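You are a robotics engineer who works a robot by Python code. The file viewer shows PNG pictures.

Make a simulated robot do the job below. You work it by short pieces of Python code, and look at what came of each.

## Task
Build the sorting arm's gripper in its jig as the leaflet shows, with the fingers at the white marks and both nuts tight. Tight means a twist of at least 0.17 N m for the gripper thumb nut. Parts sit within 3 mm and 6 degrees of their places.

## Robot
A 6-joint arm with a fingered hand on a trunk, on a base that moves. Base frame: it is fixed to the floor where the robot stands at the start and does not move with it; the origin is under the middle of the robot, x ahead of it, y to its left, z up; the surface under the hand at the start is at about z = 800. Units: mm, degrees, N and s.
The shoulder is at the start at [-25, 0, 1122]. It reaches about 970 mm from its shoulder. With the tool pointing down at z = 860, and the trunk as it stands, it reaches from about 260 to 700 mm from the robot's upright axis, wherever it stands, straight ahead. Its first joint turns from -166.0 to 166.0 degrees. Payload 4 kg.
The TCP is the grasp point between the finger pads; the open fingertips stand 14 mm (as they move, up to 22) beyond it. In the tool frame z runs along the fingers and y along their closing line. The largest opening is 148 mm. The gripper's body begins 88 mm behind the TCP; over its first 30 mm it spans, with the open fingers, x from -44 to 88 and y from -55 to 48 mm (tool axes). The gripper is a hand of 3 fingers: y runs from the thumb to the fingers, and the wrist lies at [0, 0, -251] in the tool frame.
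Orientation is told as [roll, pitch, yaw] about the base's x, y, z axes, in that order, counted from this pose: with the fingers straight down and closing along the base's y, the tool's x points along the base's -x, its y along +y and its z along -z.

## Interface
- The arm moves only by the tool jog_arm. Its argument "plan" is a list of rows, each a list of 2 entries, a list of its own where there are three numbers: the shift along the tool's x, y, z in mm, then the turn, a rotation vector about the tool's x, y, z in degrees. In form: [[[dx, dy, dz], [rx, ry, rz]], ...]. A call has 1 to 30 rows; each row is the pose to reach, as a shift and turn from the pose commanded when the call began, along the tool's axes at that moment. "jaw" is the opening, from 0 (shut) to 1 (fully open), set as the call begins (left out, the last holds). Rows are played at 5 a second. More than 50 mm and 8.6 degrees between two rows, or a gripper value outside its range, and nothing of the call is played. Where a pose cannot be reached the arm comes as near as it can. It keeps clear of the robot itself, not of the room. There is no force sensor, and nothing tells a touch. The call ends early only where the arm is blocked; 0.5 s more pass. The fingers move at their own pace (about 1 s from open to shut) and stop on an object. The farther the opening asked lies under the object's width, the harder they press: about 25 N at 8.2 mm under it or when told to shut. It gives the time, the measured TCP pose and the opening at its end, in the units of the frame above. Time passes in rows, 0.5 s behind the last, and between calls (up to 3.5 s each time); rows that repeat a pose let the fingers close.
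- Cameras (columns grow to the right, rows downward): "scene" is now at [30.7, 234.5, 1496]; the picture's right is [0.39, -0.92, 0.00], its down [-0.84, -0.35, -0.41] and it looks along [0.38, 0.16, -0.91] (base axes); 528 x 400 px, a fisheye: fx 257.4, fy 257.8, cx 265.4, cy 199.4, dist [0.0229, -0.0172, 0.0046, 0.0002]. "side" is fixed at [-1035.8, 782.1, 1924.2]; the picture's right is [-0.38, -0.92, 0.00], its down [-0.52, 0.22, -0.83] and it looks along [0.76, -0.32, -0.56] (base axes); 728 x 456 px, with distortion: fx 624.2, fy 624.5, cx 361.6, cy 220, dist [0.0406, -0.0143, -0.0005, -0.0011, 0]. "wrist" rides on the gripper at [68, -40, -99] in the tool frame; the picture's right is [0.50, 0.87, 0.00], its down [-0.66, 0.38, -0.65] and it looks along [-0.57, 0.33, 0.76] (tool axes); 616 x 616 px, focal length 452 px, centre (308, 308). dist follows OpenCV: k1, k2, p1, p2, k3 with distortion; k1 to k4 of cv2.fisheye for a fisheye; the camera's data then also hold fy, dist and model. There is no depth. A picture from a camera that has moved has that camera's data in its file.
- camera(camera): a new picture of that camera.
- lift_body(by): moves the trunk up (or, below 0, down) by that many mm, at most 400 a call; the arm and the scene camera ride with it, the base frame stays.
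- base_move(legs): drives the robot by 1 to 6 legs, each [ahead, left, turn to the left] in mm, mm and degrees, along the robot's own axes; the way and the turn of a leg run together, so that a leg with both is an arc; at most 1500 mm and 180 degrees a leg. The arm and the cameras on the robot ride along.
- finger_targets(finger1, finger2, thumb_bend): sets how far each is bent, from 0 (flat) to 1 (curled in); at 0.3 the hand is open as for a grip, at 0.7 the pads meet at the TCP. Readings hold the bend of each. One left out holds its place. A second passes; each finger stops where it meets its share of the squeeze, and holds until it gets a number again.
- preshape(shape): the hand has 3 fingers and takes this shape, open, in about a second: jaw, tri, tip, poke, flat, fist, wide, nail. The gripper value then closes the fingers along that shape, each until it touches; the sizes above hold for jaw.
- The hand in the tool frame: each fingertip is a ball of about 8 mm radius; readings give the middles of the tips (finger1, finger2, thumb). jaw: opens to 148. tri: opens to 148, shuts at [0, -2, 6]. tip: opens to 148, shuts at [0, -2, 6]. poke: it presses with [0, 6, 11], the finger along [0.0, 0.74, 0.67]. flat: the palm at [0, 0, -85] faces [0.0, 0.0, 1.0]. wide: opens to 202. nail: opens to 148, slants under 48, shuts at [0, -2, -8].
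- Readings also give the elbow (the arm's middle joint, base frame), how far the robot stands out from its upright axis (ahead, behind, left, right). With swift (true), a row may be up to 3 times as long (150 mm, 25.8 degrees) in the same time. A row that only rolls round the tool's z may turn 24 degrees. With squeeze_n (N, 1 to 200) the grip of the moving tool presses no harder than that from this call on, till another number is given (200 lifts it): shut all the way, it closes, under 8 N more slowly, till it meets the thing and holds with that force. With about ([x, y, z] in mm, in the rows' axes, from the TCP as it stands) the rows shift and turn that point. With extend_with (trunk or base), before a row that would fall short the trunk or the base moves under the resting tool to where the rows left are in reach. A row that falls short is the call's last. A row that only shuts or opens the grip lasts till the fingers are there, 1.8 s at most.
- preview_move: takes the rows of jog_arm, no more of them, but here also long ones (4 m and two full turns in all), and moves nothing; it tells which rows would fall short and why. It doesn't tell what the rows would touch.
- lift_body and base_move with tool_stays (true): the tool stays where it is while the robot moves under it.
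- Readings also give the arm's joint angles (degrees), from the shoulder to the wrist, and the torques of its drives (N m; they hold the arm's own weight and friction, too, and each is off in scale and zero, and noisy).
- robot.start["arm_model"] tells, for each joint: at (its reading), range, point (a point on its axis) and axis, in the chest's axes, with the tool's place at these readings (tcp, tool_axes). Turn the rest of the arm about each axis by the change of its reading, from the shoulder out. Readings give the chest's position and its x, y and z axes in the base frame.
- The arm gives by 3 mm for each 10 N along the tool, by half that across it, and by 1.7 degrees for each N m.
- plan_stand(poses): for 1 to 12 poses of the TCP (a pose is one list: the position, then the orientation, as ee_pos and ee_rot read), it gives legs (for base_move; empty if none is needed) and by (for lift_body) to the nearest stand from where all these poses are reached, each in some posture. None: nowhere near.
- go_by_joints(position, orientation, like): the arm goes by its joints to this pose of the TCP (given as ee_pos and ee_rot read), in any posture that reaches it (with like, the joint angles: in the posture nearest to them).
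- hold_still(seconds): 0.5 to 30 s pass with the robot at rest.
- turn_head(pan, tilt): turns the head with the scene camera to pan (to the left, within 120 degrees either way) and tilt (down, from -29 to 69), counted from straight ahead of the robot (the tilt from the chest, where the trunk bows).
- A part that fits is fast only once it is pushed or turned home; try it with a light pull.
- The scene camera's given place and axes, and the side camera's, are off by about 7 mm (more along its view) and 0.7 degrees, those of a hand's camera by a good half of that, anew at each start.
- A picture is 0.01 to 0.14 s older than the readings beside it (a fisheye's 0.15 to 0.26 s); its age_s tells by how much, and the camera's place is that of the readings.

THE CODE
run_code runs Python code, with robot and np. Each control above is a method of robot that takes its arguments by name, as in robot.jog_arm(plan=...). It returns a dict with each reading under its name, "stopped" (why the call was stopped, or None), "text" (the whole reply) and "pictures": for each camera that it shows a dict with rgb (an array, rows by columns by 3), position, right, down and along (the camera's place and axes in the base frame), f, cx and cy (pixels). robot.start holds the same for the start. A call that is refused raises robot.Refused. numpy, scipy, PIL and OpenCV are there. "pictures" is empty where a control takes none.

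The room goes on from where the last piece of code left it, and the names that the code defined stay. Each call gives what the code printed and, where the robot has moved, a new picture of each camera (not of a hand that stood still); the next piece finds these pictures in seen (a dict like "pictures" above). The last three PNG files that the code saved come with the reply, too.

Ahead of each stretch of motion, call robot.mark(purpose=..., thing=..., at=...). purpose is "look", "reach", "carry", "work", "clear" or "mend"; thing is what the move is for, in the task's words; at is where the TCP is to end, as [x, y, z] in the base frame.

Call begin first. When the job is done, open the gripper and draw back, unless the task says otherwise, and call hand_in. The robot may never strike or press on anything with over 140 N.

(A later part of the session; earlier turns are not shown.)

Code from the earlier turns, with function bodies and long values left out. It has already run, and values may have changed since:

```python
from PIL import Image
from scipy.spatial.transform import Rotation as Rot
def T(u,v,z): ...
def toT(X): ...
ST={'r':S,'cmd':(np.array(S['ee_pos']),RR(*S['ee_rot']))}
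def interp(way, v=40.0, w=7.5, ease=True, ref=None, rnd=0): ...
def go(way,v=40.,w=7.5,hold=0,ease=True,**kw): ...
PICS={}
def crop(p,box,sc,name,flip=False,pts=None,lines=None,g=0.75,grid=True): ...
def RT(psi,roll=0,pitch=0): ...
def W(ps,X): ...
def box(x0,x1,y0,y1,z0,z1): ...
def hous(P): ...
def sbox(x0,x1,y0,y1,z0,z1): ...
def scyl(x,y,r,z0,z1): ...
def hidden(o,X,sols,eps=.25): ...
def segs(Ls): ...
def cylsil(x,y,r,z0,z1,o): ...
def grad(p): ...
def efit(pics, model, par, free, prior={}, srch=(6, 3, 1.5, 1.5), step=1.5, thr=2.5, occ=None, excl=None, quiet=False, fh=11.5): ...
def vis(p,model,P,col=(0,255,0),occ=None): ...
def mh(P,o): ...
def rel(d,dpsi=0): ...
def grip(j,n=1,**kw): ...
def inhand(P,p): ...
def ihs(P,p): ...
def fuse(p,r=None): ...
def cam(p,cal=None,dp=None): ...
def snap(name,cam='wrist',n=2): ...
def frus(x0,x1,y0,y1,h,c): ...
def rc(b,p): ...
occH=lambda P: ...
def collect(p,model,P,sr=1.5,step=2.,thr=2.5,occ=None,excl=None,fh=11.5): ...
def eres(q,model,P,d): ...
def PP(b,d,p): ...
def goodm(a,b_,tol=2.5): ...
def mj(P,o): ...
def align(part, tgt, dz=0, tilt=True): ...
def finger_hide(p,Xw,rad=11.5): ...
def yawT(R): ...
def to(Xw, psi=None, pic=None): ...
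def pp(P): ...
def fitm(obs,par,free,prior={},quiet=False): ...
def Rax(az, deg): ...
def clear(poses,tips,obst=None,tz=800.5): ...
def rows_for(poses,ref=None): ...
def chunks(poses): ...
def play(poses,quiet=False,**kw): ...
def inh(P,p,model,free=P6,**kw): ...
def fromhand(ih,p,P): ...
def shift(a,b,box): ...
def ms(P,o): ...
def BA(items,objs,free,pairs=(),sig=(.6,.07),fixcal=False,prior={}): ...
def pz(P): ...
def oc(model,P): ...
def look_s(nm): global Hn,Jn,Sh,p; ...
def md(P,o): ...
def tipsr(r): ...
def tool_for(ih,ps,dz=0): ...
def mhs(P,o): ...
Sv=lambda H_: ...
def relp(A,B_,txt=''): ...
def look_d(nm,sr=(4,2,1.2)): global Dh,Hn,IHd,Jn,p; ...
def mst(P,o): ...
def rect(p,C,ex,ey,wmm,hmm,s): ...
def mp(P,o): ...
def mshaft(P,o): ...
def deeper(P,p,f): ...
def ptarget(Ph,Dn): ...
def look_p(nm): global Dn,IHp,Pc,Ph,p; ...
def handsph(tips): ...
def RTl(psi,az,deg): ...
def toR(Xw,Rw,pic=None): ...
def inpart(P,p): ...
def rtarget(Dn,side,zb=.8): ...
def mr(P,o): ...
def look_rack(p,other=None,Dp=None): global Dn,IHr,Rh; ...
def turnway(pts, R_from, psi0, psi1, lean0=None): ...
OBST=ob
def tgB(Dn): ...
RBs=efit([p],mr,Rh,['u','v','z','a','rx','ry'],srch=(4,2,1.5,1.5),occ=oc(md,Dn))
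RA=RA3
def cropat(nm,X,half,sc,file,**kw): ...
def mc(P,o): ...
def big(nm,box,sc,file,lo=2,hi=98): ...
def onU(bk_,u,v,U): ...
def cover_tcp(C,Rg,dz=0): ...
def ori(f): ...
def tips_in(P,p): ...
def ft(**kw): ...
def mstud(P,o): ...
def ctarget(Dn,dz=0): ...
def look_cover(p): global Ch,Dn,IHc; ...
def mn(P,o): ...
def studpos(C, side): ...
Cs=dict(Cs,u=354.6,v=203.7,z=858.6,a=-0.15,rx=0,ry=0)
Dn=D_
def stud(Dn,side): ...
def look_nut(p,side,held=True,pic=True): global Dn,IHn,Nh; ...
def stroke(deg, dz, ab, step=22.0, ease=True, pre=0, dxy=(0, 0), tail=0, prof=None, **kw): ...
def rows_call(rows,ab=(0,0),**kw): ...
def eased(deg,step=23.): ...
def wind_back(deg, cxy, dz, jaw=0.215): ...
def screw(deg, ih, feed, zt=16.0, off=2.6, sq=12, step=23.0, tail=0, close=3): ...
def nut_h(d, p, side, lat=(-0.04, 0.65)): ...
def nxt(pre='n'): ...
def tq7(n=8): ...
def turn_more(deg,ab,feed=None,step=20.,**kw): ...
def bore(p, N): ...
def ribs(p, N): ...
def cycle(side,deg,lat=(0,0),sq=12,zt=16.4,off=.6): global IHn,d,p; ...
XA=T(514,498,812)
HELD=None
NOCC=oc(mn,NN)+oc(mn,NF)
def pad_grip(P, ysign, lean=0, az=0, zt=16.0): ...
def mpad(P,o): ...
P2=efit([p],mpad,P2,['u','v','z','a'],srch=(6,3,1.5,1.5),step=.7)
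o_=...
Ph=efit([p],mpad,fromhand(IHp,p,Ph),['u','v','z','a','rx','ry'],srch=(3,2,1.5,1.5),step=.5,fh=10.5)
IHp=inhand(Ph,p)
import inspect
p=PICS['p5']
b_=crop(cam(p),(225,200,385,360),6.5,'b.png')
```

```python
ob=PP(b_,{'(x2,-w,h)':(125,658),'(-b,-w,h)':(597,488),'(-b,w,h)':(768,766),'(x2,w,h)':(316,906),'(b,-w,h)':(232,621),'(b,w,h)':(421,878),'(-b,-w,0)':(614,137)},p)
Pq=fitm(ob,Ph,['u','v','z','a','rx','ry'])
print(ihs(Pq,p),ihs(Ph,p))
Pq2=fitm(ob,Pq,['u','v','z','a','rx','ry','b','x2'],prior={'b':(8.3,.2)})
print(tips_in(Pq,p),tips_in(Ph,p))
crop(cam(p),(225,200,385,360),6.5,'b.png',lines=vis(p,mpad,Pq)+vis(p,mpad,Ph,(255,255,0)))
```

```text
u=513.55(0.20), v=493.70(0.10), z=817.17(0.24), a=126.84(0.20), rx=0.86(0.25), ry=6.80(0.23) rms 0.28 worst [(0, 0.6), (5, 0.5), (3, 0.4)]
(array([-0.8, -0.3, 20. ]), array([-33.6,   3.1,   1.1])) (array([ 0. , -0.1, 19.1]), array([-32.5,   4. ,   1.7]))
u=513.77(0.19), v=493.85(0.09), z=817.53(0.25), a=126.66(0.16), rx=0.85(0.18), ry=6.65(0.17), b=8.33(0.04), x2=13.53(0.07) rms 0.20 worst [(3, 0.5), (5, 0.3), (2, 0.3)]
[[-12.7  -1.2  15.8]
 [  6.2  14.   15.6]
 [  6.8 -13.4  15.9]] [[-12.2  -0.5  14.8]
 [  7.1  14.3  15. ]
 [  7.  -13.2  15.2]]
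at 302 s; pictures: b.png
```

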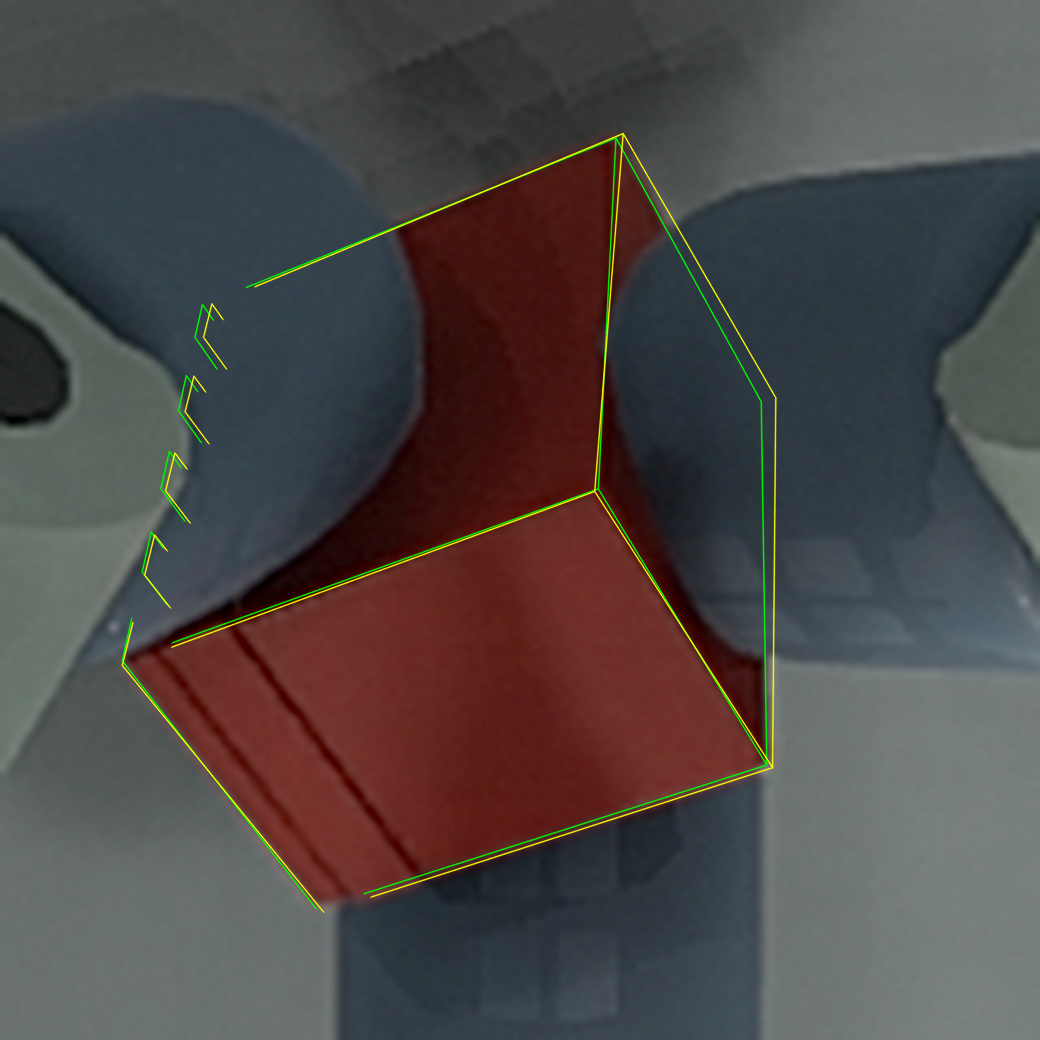

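```python
Ph=dict(Pq2);IHp=inhand(Ph,p)
OBST.pop('padA',None)
TB=dict(Ph,u=354.8,v=244.7,z=895.0,a=-90.1,rx=0,ry=0)
e1,R1=tool_for(IHp,pp(TB),12)
print(toT(e1),yawT(R1),toT(R1[:,2]))
pc,Rc=ST['cmd']
psi0=-199.6;psi1=yawT(R1) if not isinstance(yawT(R1),tuple) else yawT(R1)[0]
print(yawT(Rc),psi1)
L0=Rot.from_matrix(Rc@RT(psi0).T).as_rotvec();L1=Rot.from_matrix(R1@RT(psi1).T).as_rotvec()
print(np.degrees(L0),np.degrees(L1))
t1=toT(e1)
way=[(T(500,485,865),ori(.08)),(T(450,440,905),ori(.35)),(T(395,360,930),ori(.68)),(T(362,280,936),ori(.92)),(e1,ori(1))]
ps=interp(way,40,7.5)
print(len(ps),HELD,OBST)
clear(ps,p['tips'])
print(robot.preview_move(plan=rows_for(ps))['text'])
```

```text
[354.5 246.5 926.5] -56.33178369693387 [ 0.  -0.1 -1. ]
-199.75054263922564 -56.33178369693387
[-3.2 -2.3 -0.1] [-2.4 -2.   0. ]
21 None {'studF': (391.5, 203.3, 3, 871), 'studN': (319.5, 203.3, 3, 871), 'padB': (280.7, 300.7, 14, 826), 'postA': (354, 162, 7, 896), 'postB': (354.8, 244.7, 7, 896), 'nutN': (318.8, 203.7, 12.5, 876.5), 'nutF': (389.8, 203.9, 12.5, 876.5)}
{'table': (30.3, 0), 'studF': (54.2, 20), 'studN': (54.0, 20), 'postB': (17.0, 20), 'nutN': (44.1, 20), 'nutF': (43.5, 20)}
every row is in reach
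fingertips at the last pose, as now bent (base frame): [[216.0, 381.0, 923.0], [237.0, 370.0, 922.0], [213.0, 358.0, 923.0]]
at 302 s; pictures: scene, wrist, side
```

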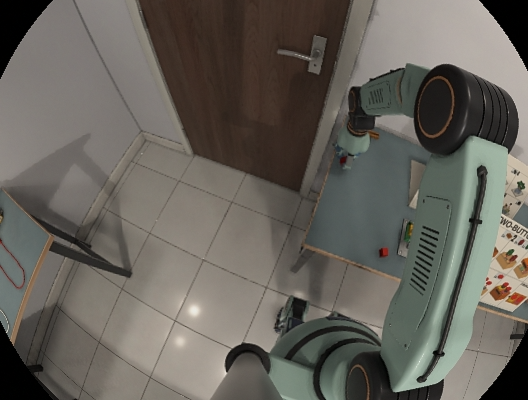

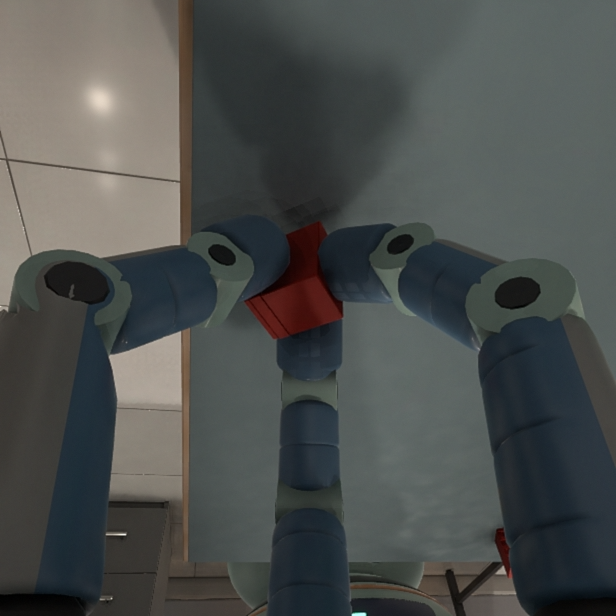

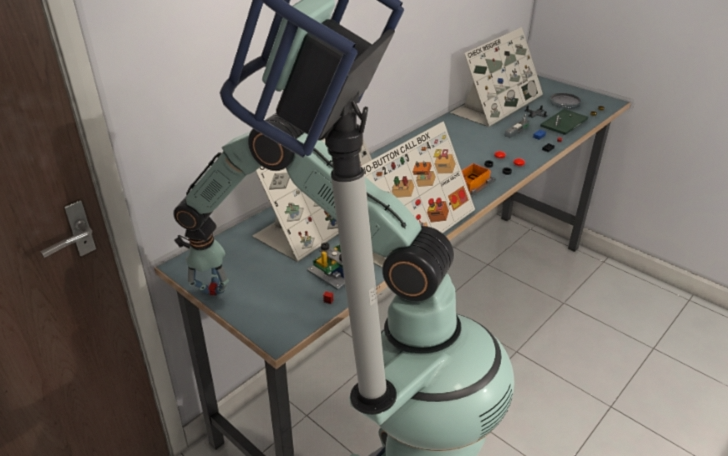

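```python
robot.mark(purpose='carry',thing='gripper pad',at=[float(x) for x in tool_for(IHp,pp(TB),-21)[0]])
r=play(ps)
p=nxt('p');Pg=fromhand(IHp,p,Ph);print({k:round(float(Pg[k]),2) for k in 'u v z a rx ry'.split()})
b_=crop(cam(p),(200,100,440,360),4,'b.png',lines=vis(p,mpad,Pg)+vis(p,mr,RBs,(255,255,0),occ=oc(mpad,Pg)+oc(mc,Cs)))
crop(cam(p),(200,100,440,360),4,'a.png')
```

```text
t 306.8 pos [220.7, 369.7, 927.2] T [353.7 245.5 927.2] rot [-1.1, -3.0, -32.0] gap 19.7 stopped None
  q [10.9, 14.7, 0.0, 126.8, -2.9, 29.5, -42.4] tau [-0.51, -14.0, 0.2, -2.49, 0.06, 0.14, 0.03] base [-141.4, 303.6, 23.8] chest [-192.4, 281.2, 1125.6]
  tips [[8.7, 4.6, 4.0], [-13.0, 7.3, 4.7], [0.1, -15.5, 4.3]] bend [0.7, 0.67, 0.65]
{'u': 353.85, 'v': 244.03, 'z': 906.76, 'a': -90.3, 'rx': -0.11, 'ry': -0.08}
at 307 s; pictures: scene, wrist, side, b.png, a.png
```

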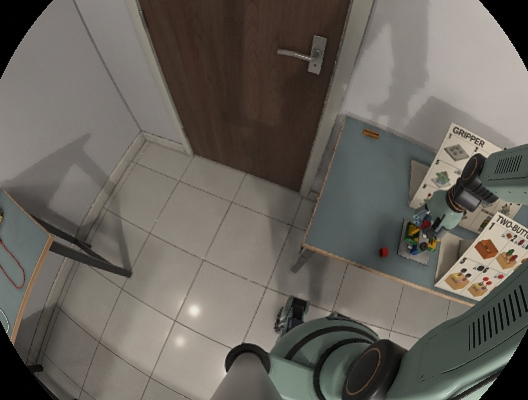

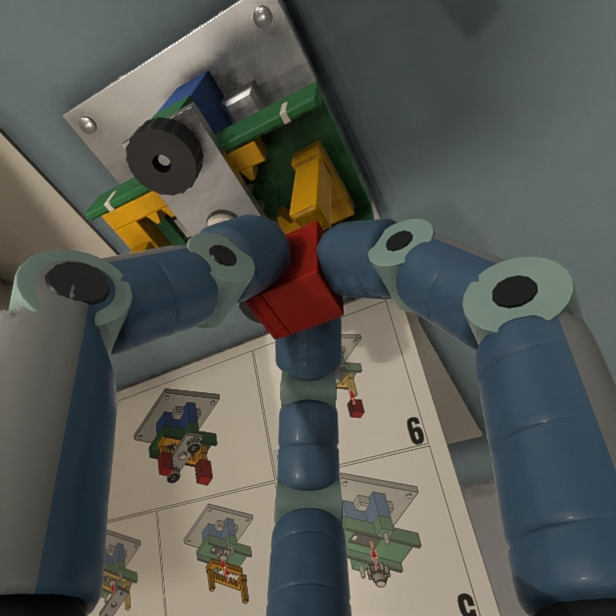

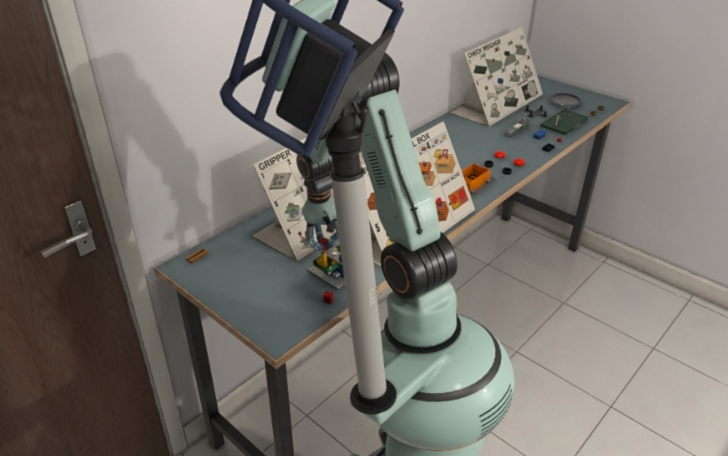

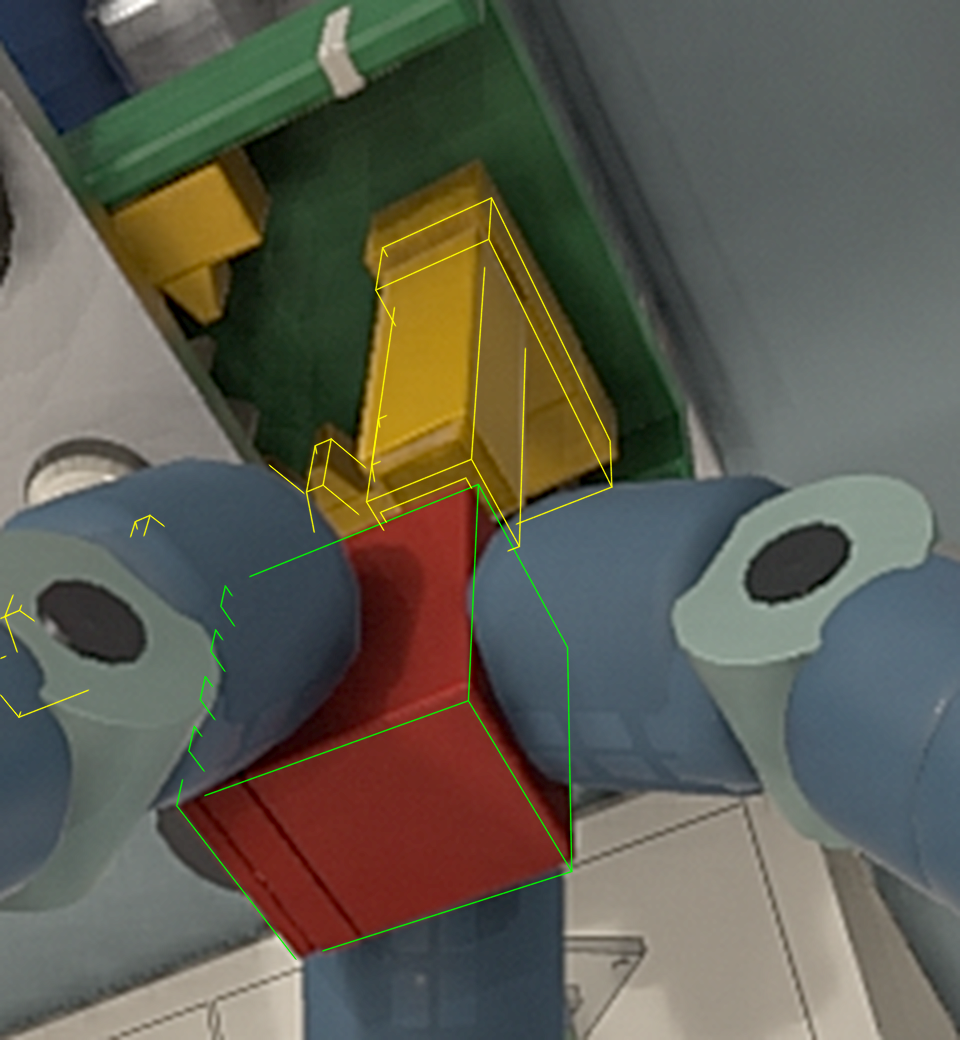

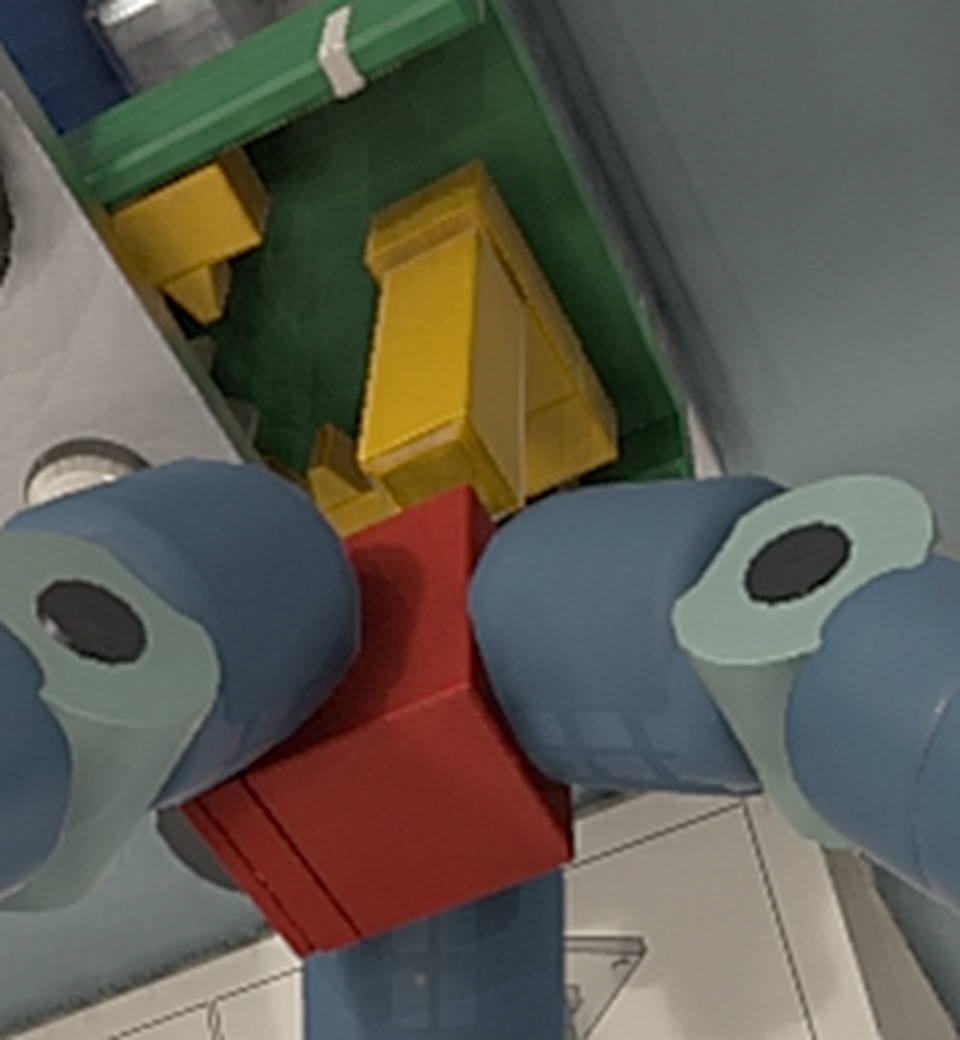

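```python
b_=crop(cam(p),(225,200,385,360),6.5,'a.png')
Dq=efit([p],md,Dn,['u','v','z','a'],srch=(10,6,3,1.5),occ=oc(mpad,Pg)+oc(mc,Cs)+NOCC)
print({k:Dn[k] for k in 'u v z a'.split()})
R2=dict(RBs,u=RBs['u']+Dq['u']-Dn['u'],v=RBs['v']+Dq['v']-Dn['v'])
R2=efit([p],mr,R2,['u','v','z','a'],srch=(6,3,1.5,1.5),occ=oc(mpad,Pg)+oc(mc,Cs),step=1)
crop(cam(p),(200,60,440,300),4.3,'b.png',lines=vis(p,md,Dq,occ=oc(mpad,Pg)+oc(mc,Cs)+oc(mr,R2))+vis(p,mr,R2,(255,0,255),occ=oc(mpad,Pg)+oc(mc,Cs)))
```

```text
u=354.49(0.05), v=203.74(0.05), z=841.96(0.18), a=-89.90(0.03) | n 299 med 0.24
{'u': 353.8727226251385, 'v': 203.4475111547691, 'z': 841.1863552365529, 'a': -90.0797439558128}
u=347.37(0.22), v=248.33(0.13), z=863.87(0.50), a=-86.03(0.22) | n 211 med 0.38
at 307 s; pictures: a.png, b.png
```

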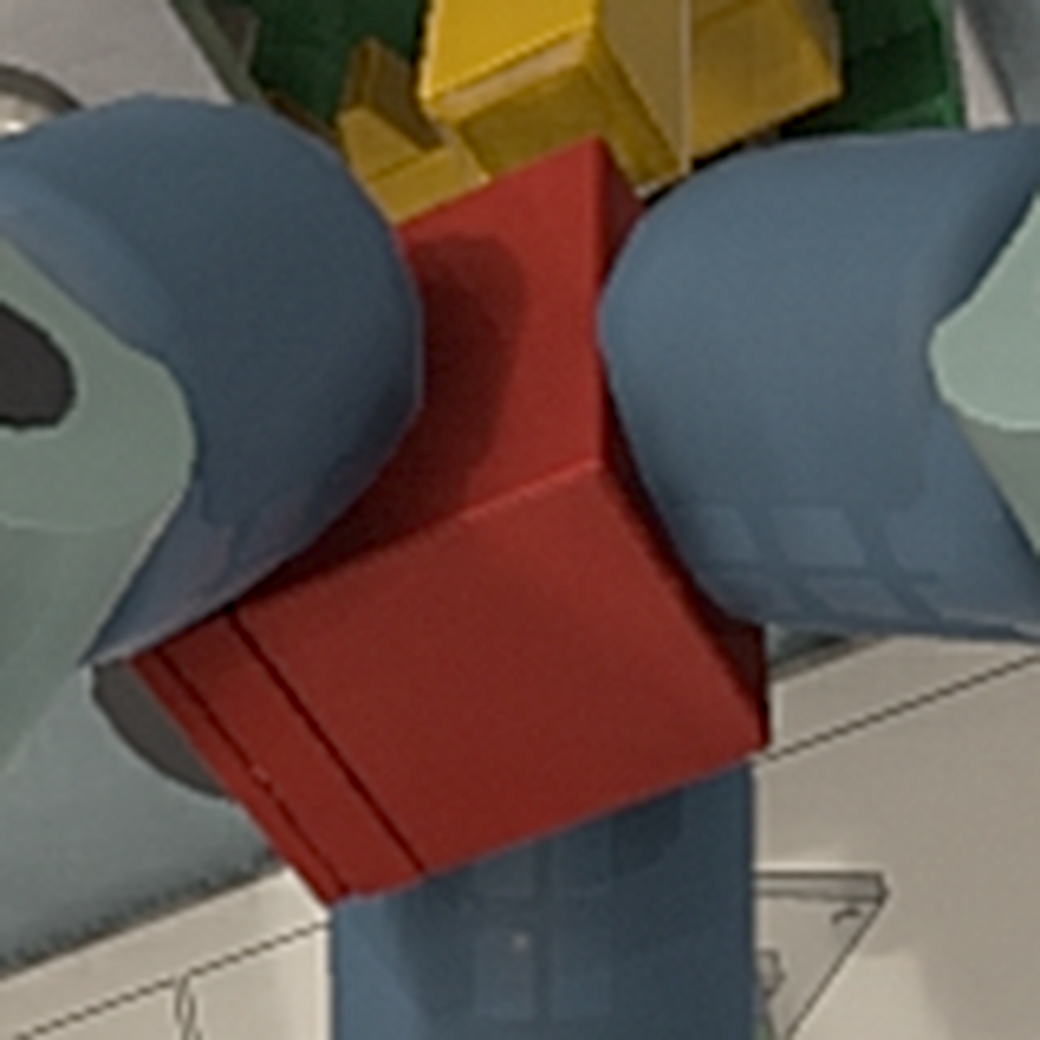

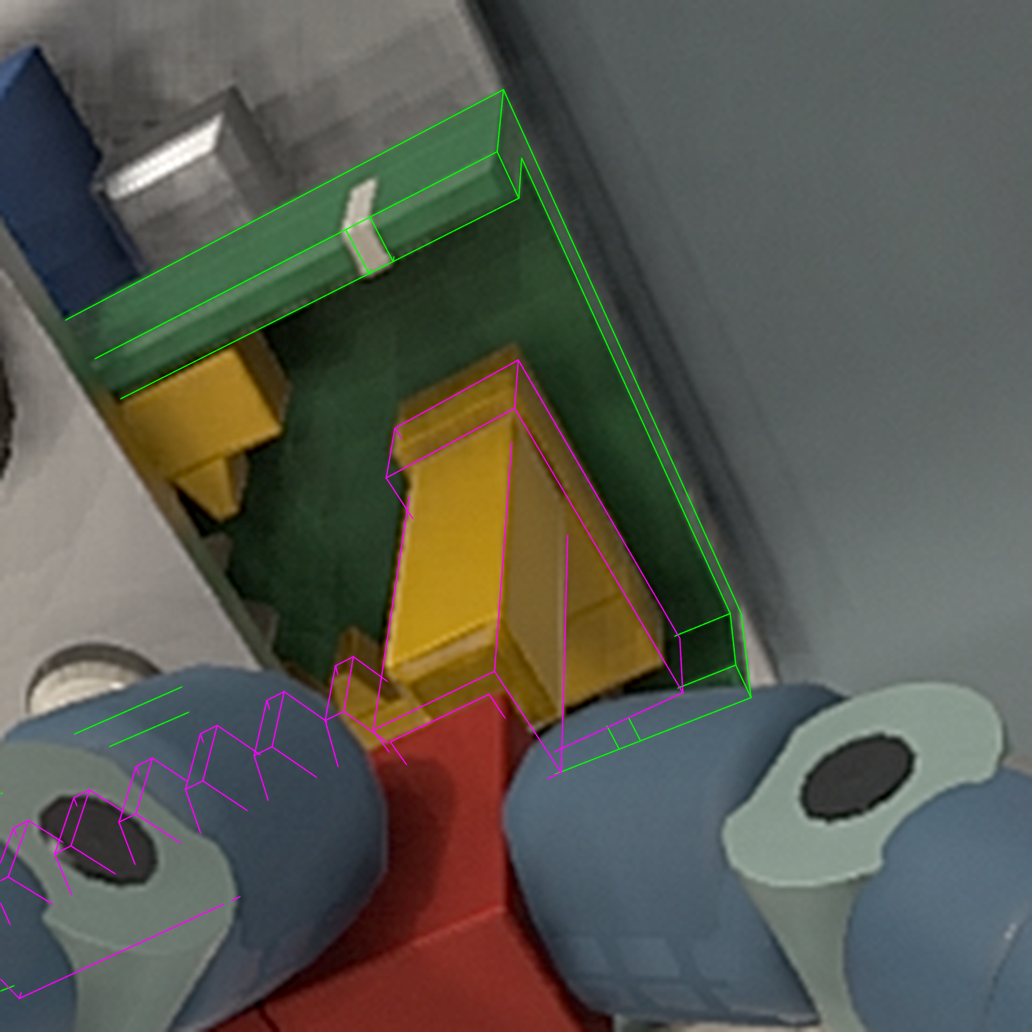

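```python
b2=crop(cam(p),(265,130,365,240),9.5,'b.png')
```

```text
at 307 s; pictures: b.png
```

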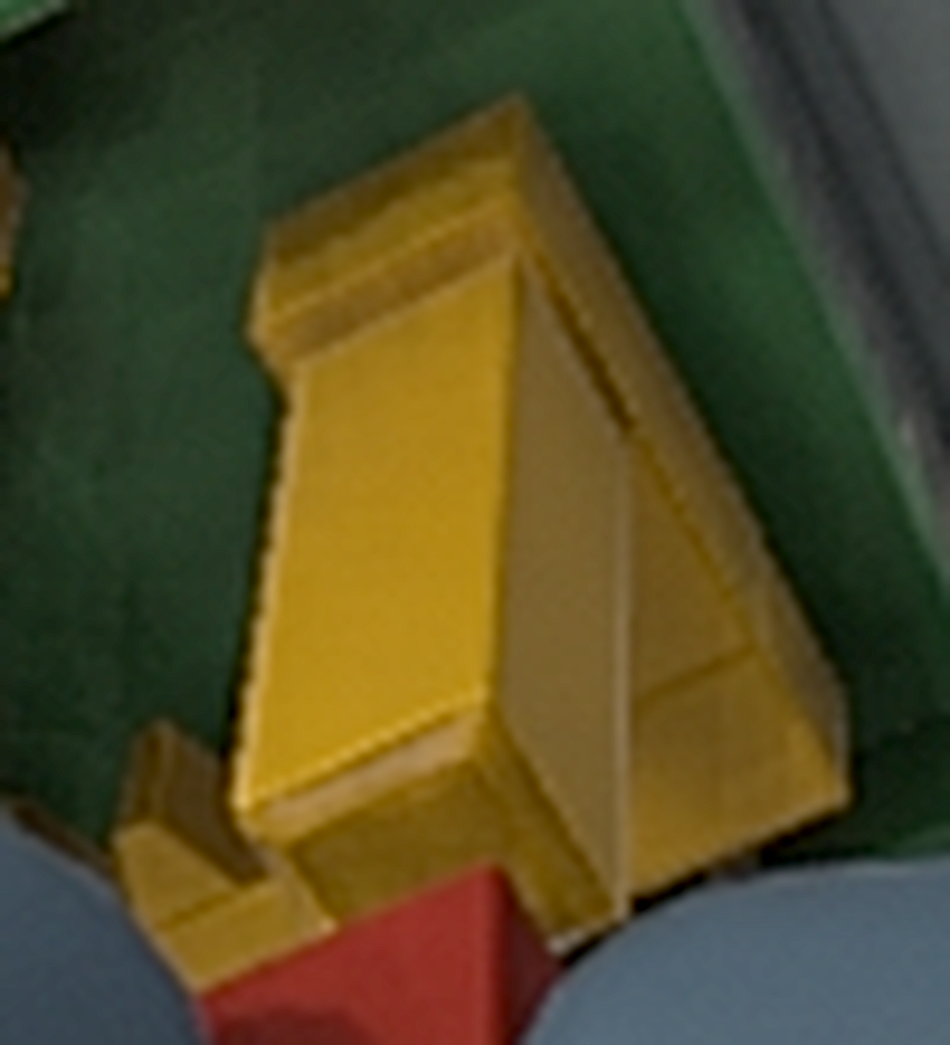

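```python
obR=PP(b2,{'(-c0,yc,0)':(522,90),'(cw,yc,0)':(268,222),'(cw,yc,h)':(247,335),'(-c0,yo,h)':(850,803),'(-c0,yo,0)':(845,685),'(-px,-py,hp-pc)':(490,690),'(px,-py,hp-pc)':(230,808),'(-px,py,hp-pc)':(632,912),'(-px,-py,h)':(520,255)},p)
R2=fitm(obR,dict(RBs,z=849.9,rx=0,ry=0),['u','v','a'])
R3=fitm(obR,R2,['u','v','a','rx','ry'])
R4=fitm(obR,R2,['u','v','a','rx','ry','z','hp'],prior={'z':(849.9,.7)})
ob=PP(b_,{'(x2,-w,h)':(130,661),'(-b,-w,h)':(598,461),'(-b,w,h)':(770,745),'(x2,w,h)':(329,906),'(b,-w,h)':(233,611),'(b,w,h)':(428,874),'(-b,-w,0)':(600,137)},p)
Pq=fitm(ob,Pg,['u','v','z','a','rx','ry']);print(ihs(Pq,p),ihs(Pg,p));print(tips_in(Pq,p))
crop(cam(p),(235,130,375,350),4.7,'b.png',lines=vis(p,mpad,Pq)+vis(p,mr,R3,(255,0,255),occ=oc(mpad,Pq)))
```

```text
u=350.99(0.18), v=245.97(0.16), a=-87.87(0.70) rms 0.85 worst [(7, 1.9), (3, 1.7), (2, 1.4)]
u=351.21(0.21), v=245.78(0.20), a=-87.61(0.61), rx=0.45(0.35), ry=-0.48(0.40) rms 0.76 worst [(7, 1.7), (1, 1.4), (3, 1.3)]
u=349.60(0.61), v=246.68(0.35), a=-88.12(0.43), rx=-0.82(0.90), ry=0.30(0.64), z=853.46(1.33), hp=43.06(1.37) rms 0.54 worst [(7, 1.6), (6, 0.8), (0, 0.7)]
u=354.40(0.21), v=243.22(0.16), z=906.10(0.27), a=-89.01(0.26), rx=1.36(0.30), ry=-2.40(0.28) rms 0.33 worst [(0, 0.8), (3, 0.6), (1, 0.4)]
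(array([-1.6, -0.4, 20.3]), array([-32.5,   0.2,   1. ])) (array([-0.7, -0.5, 19.6]), array([-33.8,   3. ,   1. ]))
[[-11.6  -1.1  16.2]
 [  5.2  12.8  15.5]
 [  6.5 -13.4  16.2]]
at 307 s; pictures: b.png
```

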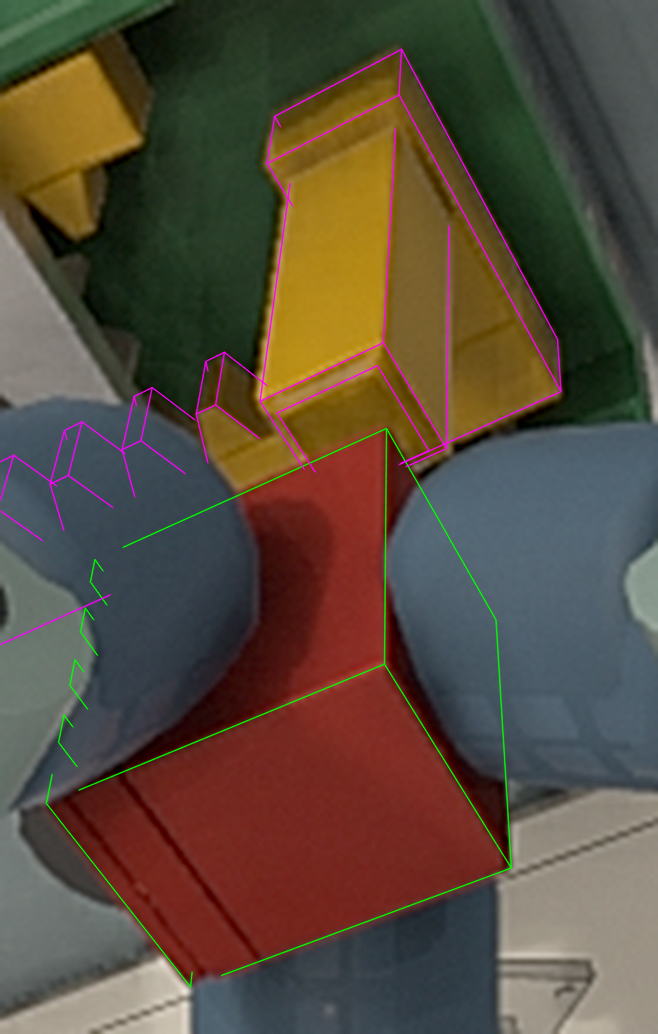

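```python
occ_=oc(mpad,Pq)+oc(mc,Cs)+NOCC
R5=efit([p],mr,R2,['u','v','a'],srch=(2,1.5,1.5),occ=occ_,step=.7)
R6=efit([p],mr,R5,['u','v','a','z','rx','ry'],srch=(2,1.5,1.5),occ=occ_,step=.7)
relp(Dq,R5,'B in deck');relp(Dq,R6,'B in deck');relp(Dn,RBs,'B before');relp(Dn,RA,'A before')
RA2=dict(RA,u=RA['u']+.6,v=RA['v']+.3,z=849.8)
crop(cam(p),(70,110,290,290),4.7,'a.png',lines=vis(p,mr,RA2,(255,0,255),occ=occ_+oc(md,Dq))+vis(p,md,Dq,occ=occ_+oc(mr,RA2)))
crop(cam(p),(245,125,375,255),8,'b.png',lines=vis(p,mr,R5,(255,0,255),occ=occ_))
```

```text
u=351.25(0.04), v=245.74(0.03), a=-87.54(0.11) | n 404 med 0.42
u=349.37(0.15), v=246.64(0.09), a=-88.03(0.13), z=853.87(0.37), rx=0.22(0.10), ry=-0.42(0.11) | n 393 med 0.29
B in deck [-42.01, -3.16, 7.94] [0.0, 0.0, 2.35]
B in deck [-42.91, -5.04, 11.91] [0.23, -0.41, 1.87]
B before [-41.25, 0.87, 7.96] [-0.29, 0.57, -0.05]
A before [41.56, 0.08, 7.82] [0.0, 0.0, 179.55]
at 307 s; pictures: a.png, b.png
```

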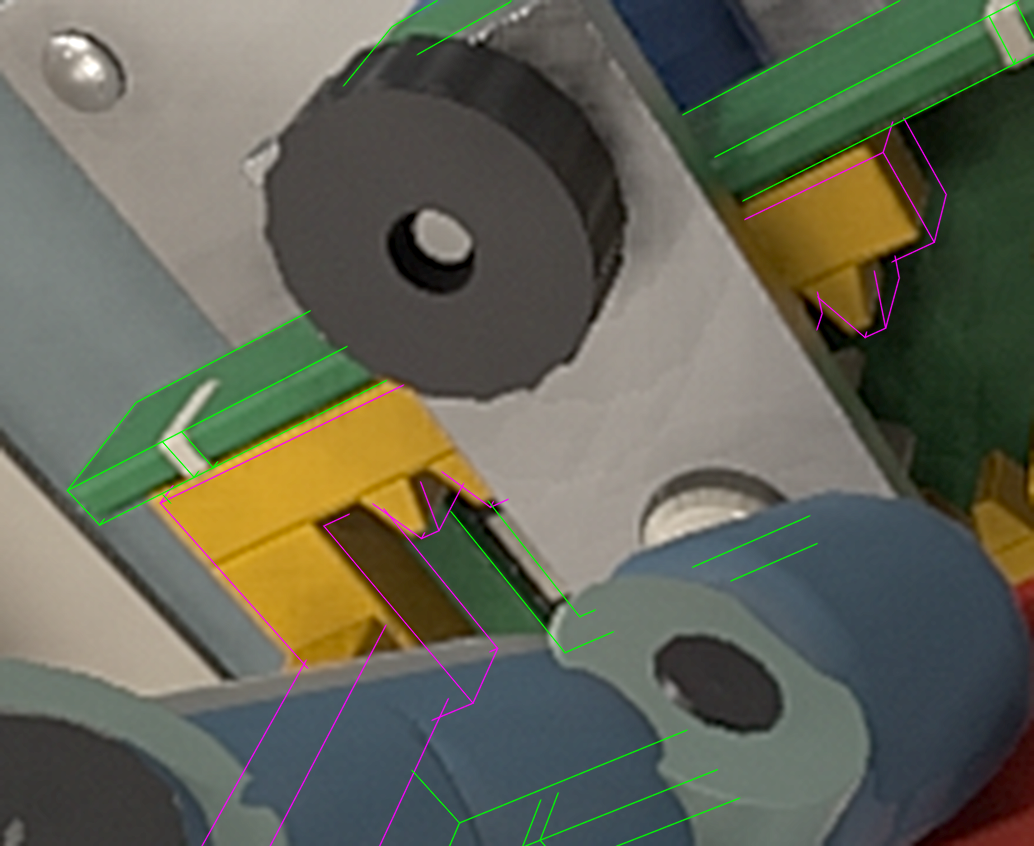

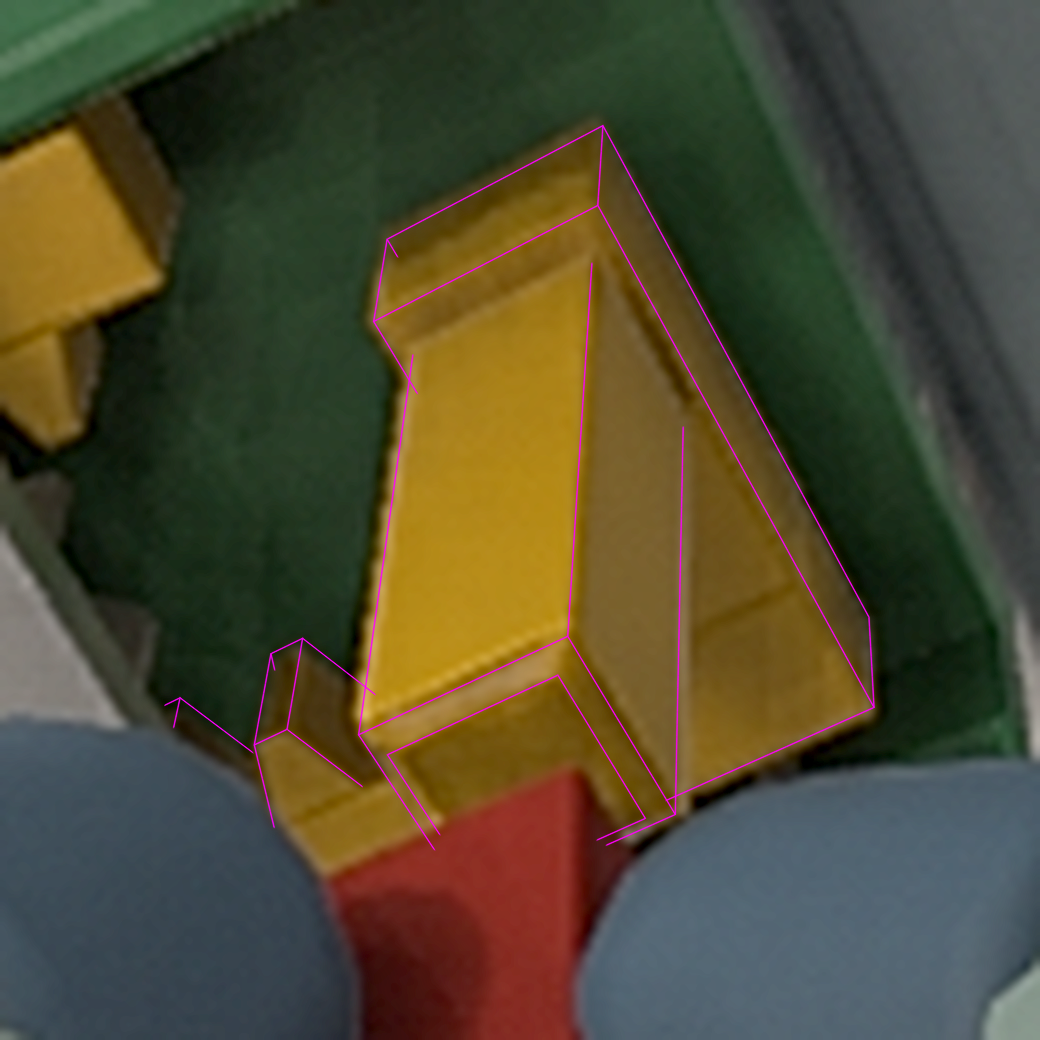

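```python
def mpost(P,o):
    Ls,sol=mr(dict(P,py=P['px'],c0=P['cw']),o)
    px,hp,pc_,ch=P['px'],P['hp'],P['pc'],P['ch']
    Ls=Ls[:-6]+[np.array([[x,y,P['h']+1],[x,y,hp-ch]]) for x in(-px,px) for y in(-px,px)]+box(-px,px,-px,px,hp-ch,hp-ch)[:1]+box(-px+pc_,px-pc_,-px+pc_,px-pc_,hp,hp)[:1]+box(-px,px,-px,px,P['h'],P['h'])[:1]
    sol[2]=sbox(-px,px,-px,px,P['h']-1,hp-ch)
    return Ls,sol
R7=efit([p],mpost,dict(R5,px=5.,cw=6.1,ch=1.5,pc=1.1,yc=-6.8,z=849.9),['u','v','a','px','cw','yc','yo','hp','pc','ch','rx','ry'],prior={'hp':(45.5,.5),'rx':(0,.3),'ry':(0,.3)},srch=(1.5,1.5,1,1),occ=occ_,step=.7)
relp(Dq,R7,'B in deck')
print(toT(W(pp(R7),np.array([[0,0,R7['hp']]]))[0]))
crop(cam(p),(245,125,375,255),8,'b.png',lines=vis(p,mpost,R7,(255,0,255),occ=occ_))
```

```text
u=351.48(0.07), v=245.80(0.04), a=-87.65(0.12), px=5.08(0.02), cw=6.11(0.04), yc=-7.31(0.08), yo=23.57(0.12), hp=44.98(0.33), pc=1.30(0.07), ch=0.87(0.19), rx=0.05(0.21), ry=0.08(0.15) | n 427 med 0.18
B in deck [-42.06, -2.93, 7.94] [0.05, 0.08, 2.24]
[351.4 245.7 894.9]
at 307 s; pictures: b.png
```

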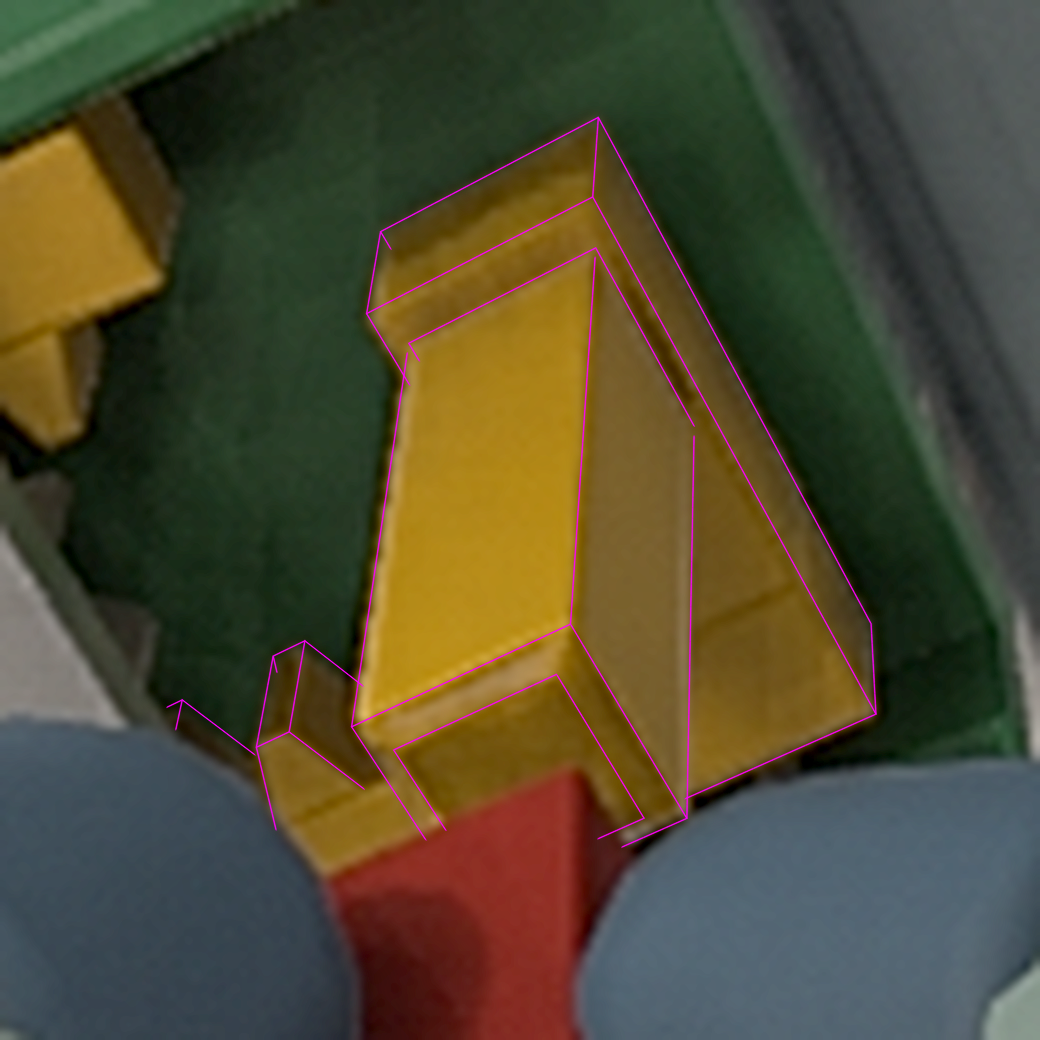

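```python
TB=dict(Pq,u=351.4,v=245.7,z=894.9,a=-88.2,rx=0,ry=0)
IHp=inhand(Pq,p);Ph=Pq
go([align(Pq,TB,3)],v=5)
p=nxt('p');Pg=fromhand(IHp,p,Ph);print({k:round(float(Pg[k]),2) for k in 'u v z a rx ry'.split()})
occ_=oc(mpad,Pg)+oc(mc,Cs)+NOCC
R8=efit([p],mpost,R7,['u','v','a'],srch=(4,2,1.5,1),occ=occ_,step=.7)
b_=crop(cam(p),(225,200,385,360),6.5,'a.png')
crop(cam(p),(235,130,375,350),4.7,'b.png',lines=vis(p,mpad,Pg)+vis(p,mpost,R8,(255,0,255),occ=occ_))
```

```text
move T [-2.53, 1.63, -8.1] turn [2.37, 1.42, 0.81]
t 307.7 pos [216.5, 370.4, 917.9] T [350.2 247.9 917.9] rot [-1.0, -0.2, -31.1] gap 19.2 stopped None
  q [11.9, 16.3, 0.0, 126.0, 1.4, 30.6, -48.1] tau [0.08, -14.31, 0.34, -2.38, 0.08, 0.16, 0.03] base [-141.4, 303.6, 23.8] chest [-192.4, 281.2, 1125.7]
  tips [[9.7, 6.3, 4.7], [-13.0, 7.3, 4.7], [0.1, -15.5, 4.3]] bend [0.7, 0.67, 0.65]
{'u': 350.97, 'v': 246.78, 'z': 897.61, 'a': -88.04, 'rx': -0.07, 'ry': -0.02}
u=350.54(0.04), v=246.17(0.02), a=-87.67(0.18) | n 260 med 0.20
at 308 s; pictures: scene, wrist, side, a.png, b.png
```

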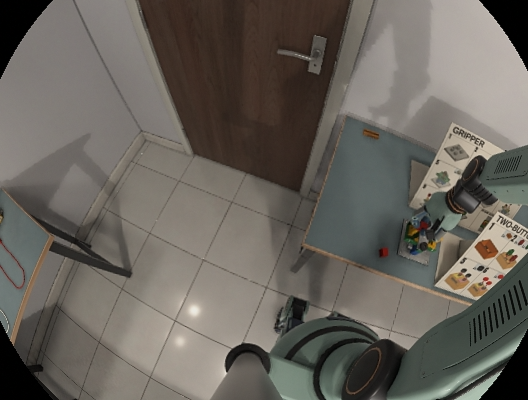

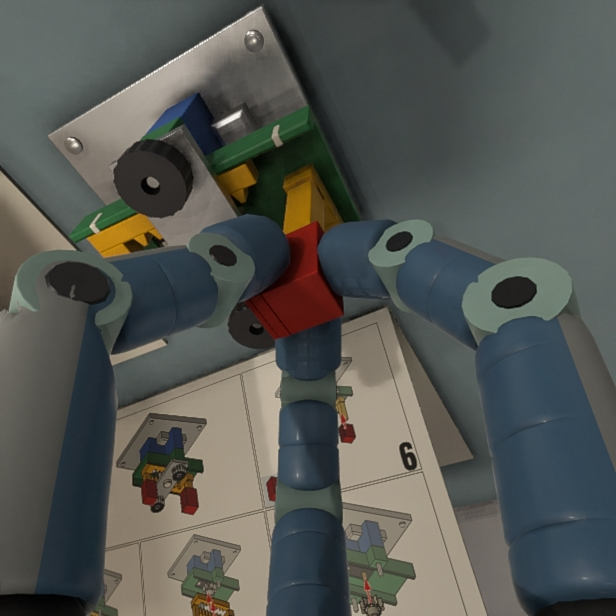

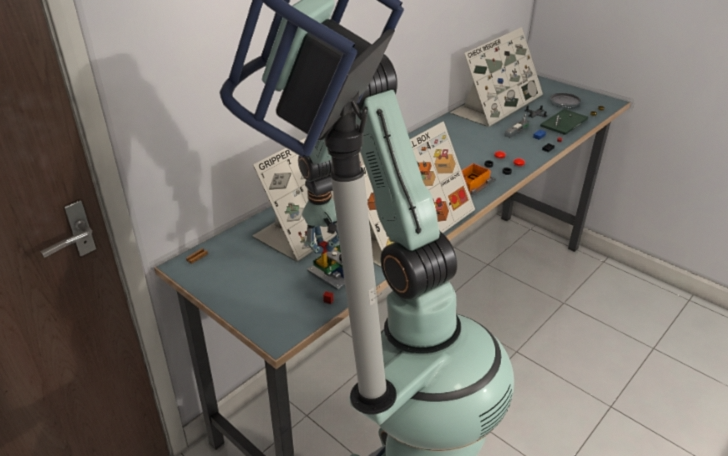

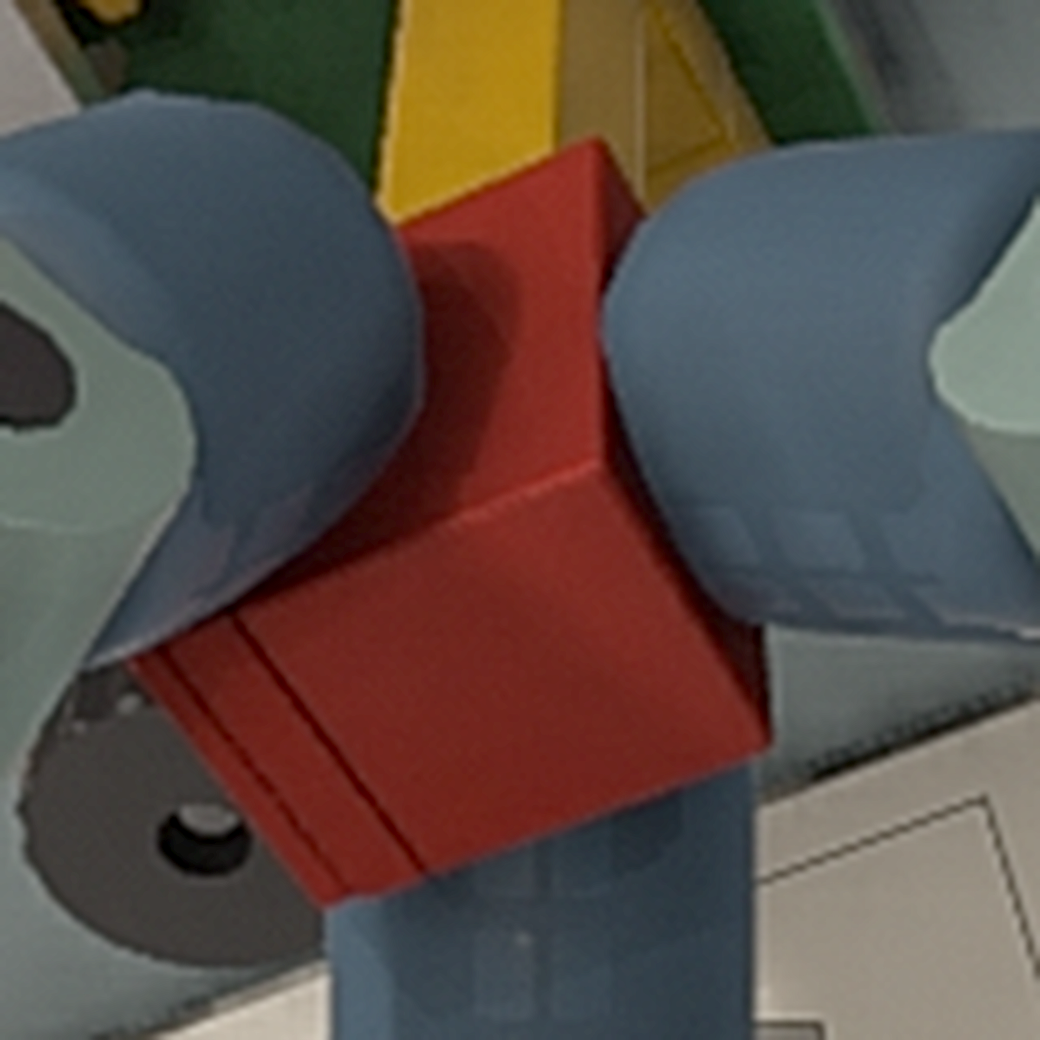

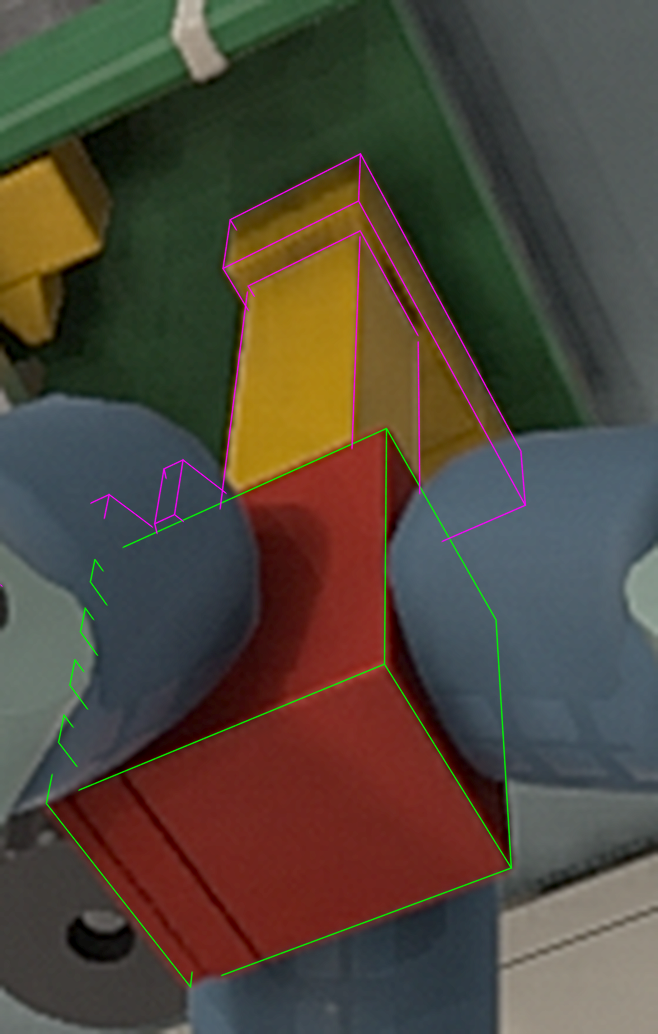

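```python
pa,Ra_=rel((-.3,-.5,-2));pb,_=rel((-.3,-.5,-9))
go([(pa,Ra_),(pb,Ra_)],v=2.5,ease=False)
def lookpad(R,free=['u','v','a']):
    global p,Pg,b_
    p=nxt('p');Pg=fromhand(IHp,p,Ph);print({k:round(float(Pg[k]),2) for k in 'u v z a rx ry'.split()})
    occ_=oc(mpad,Pg)+oc(mc,Cs)+NOCC
    R=efit([p],mpost,R,free,srch=(4,2,1.5,1),occ=occ_,step=.7)
    b_=crop(cam(p),(225,200,385,360),6.5,'a.png')
    crop(cam(p),(235,130,375,350),4.7,'b.png',lines=vis(p,mpad,Pg)+vis(p,mpost,R,(255,0,255),occ=occ_))
    return R
R9=lookpad(R8)
```

```text
t 309.0 pos [216.5, 370.5, 911.2] T [350.2 248.  911.2] rot [-1.0, -0.3, -31.1] gap 20.5 stopped None
  q [11.8, 17.2, 0.0, 126.1, 1.3, 29.5, -48.0] tau [-0.4, -12.85, 0.48, -1.68, 0.15, 0.23, 0.03] base [-141.4, 303.6, 23.8] chest [-192.5, 281.1, 1125.7]
  tips [[8.7, 5.2, 2.6], [-12.5, 8.7, 4.3], [0.1, -15.5, 4.3]] bend [0.7, 0.67, 0.65]
{'u': 351.15, 'v': 246.29, 'z': 890.9, 'a': -88.06, 'rx': 0.03, 'ry': -0.08}
u=350.59(0.04), v=246.10(0.02), a=-87.86(0.18) | n 234 med 0.18
at 309 s; pictures: scene, wrist, side, a.png, b.png
```

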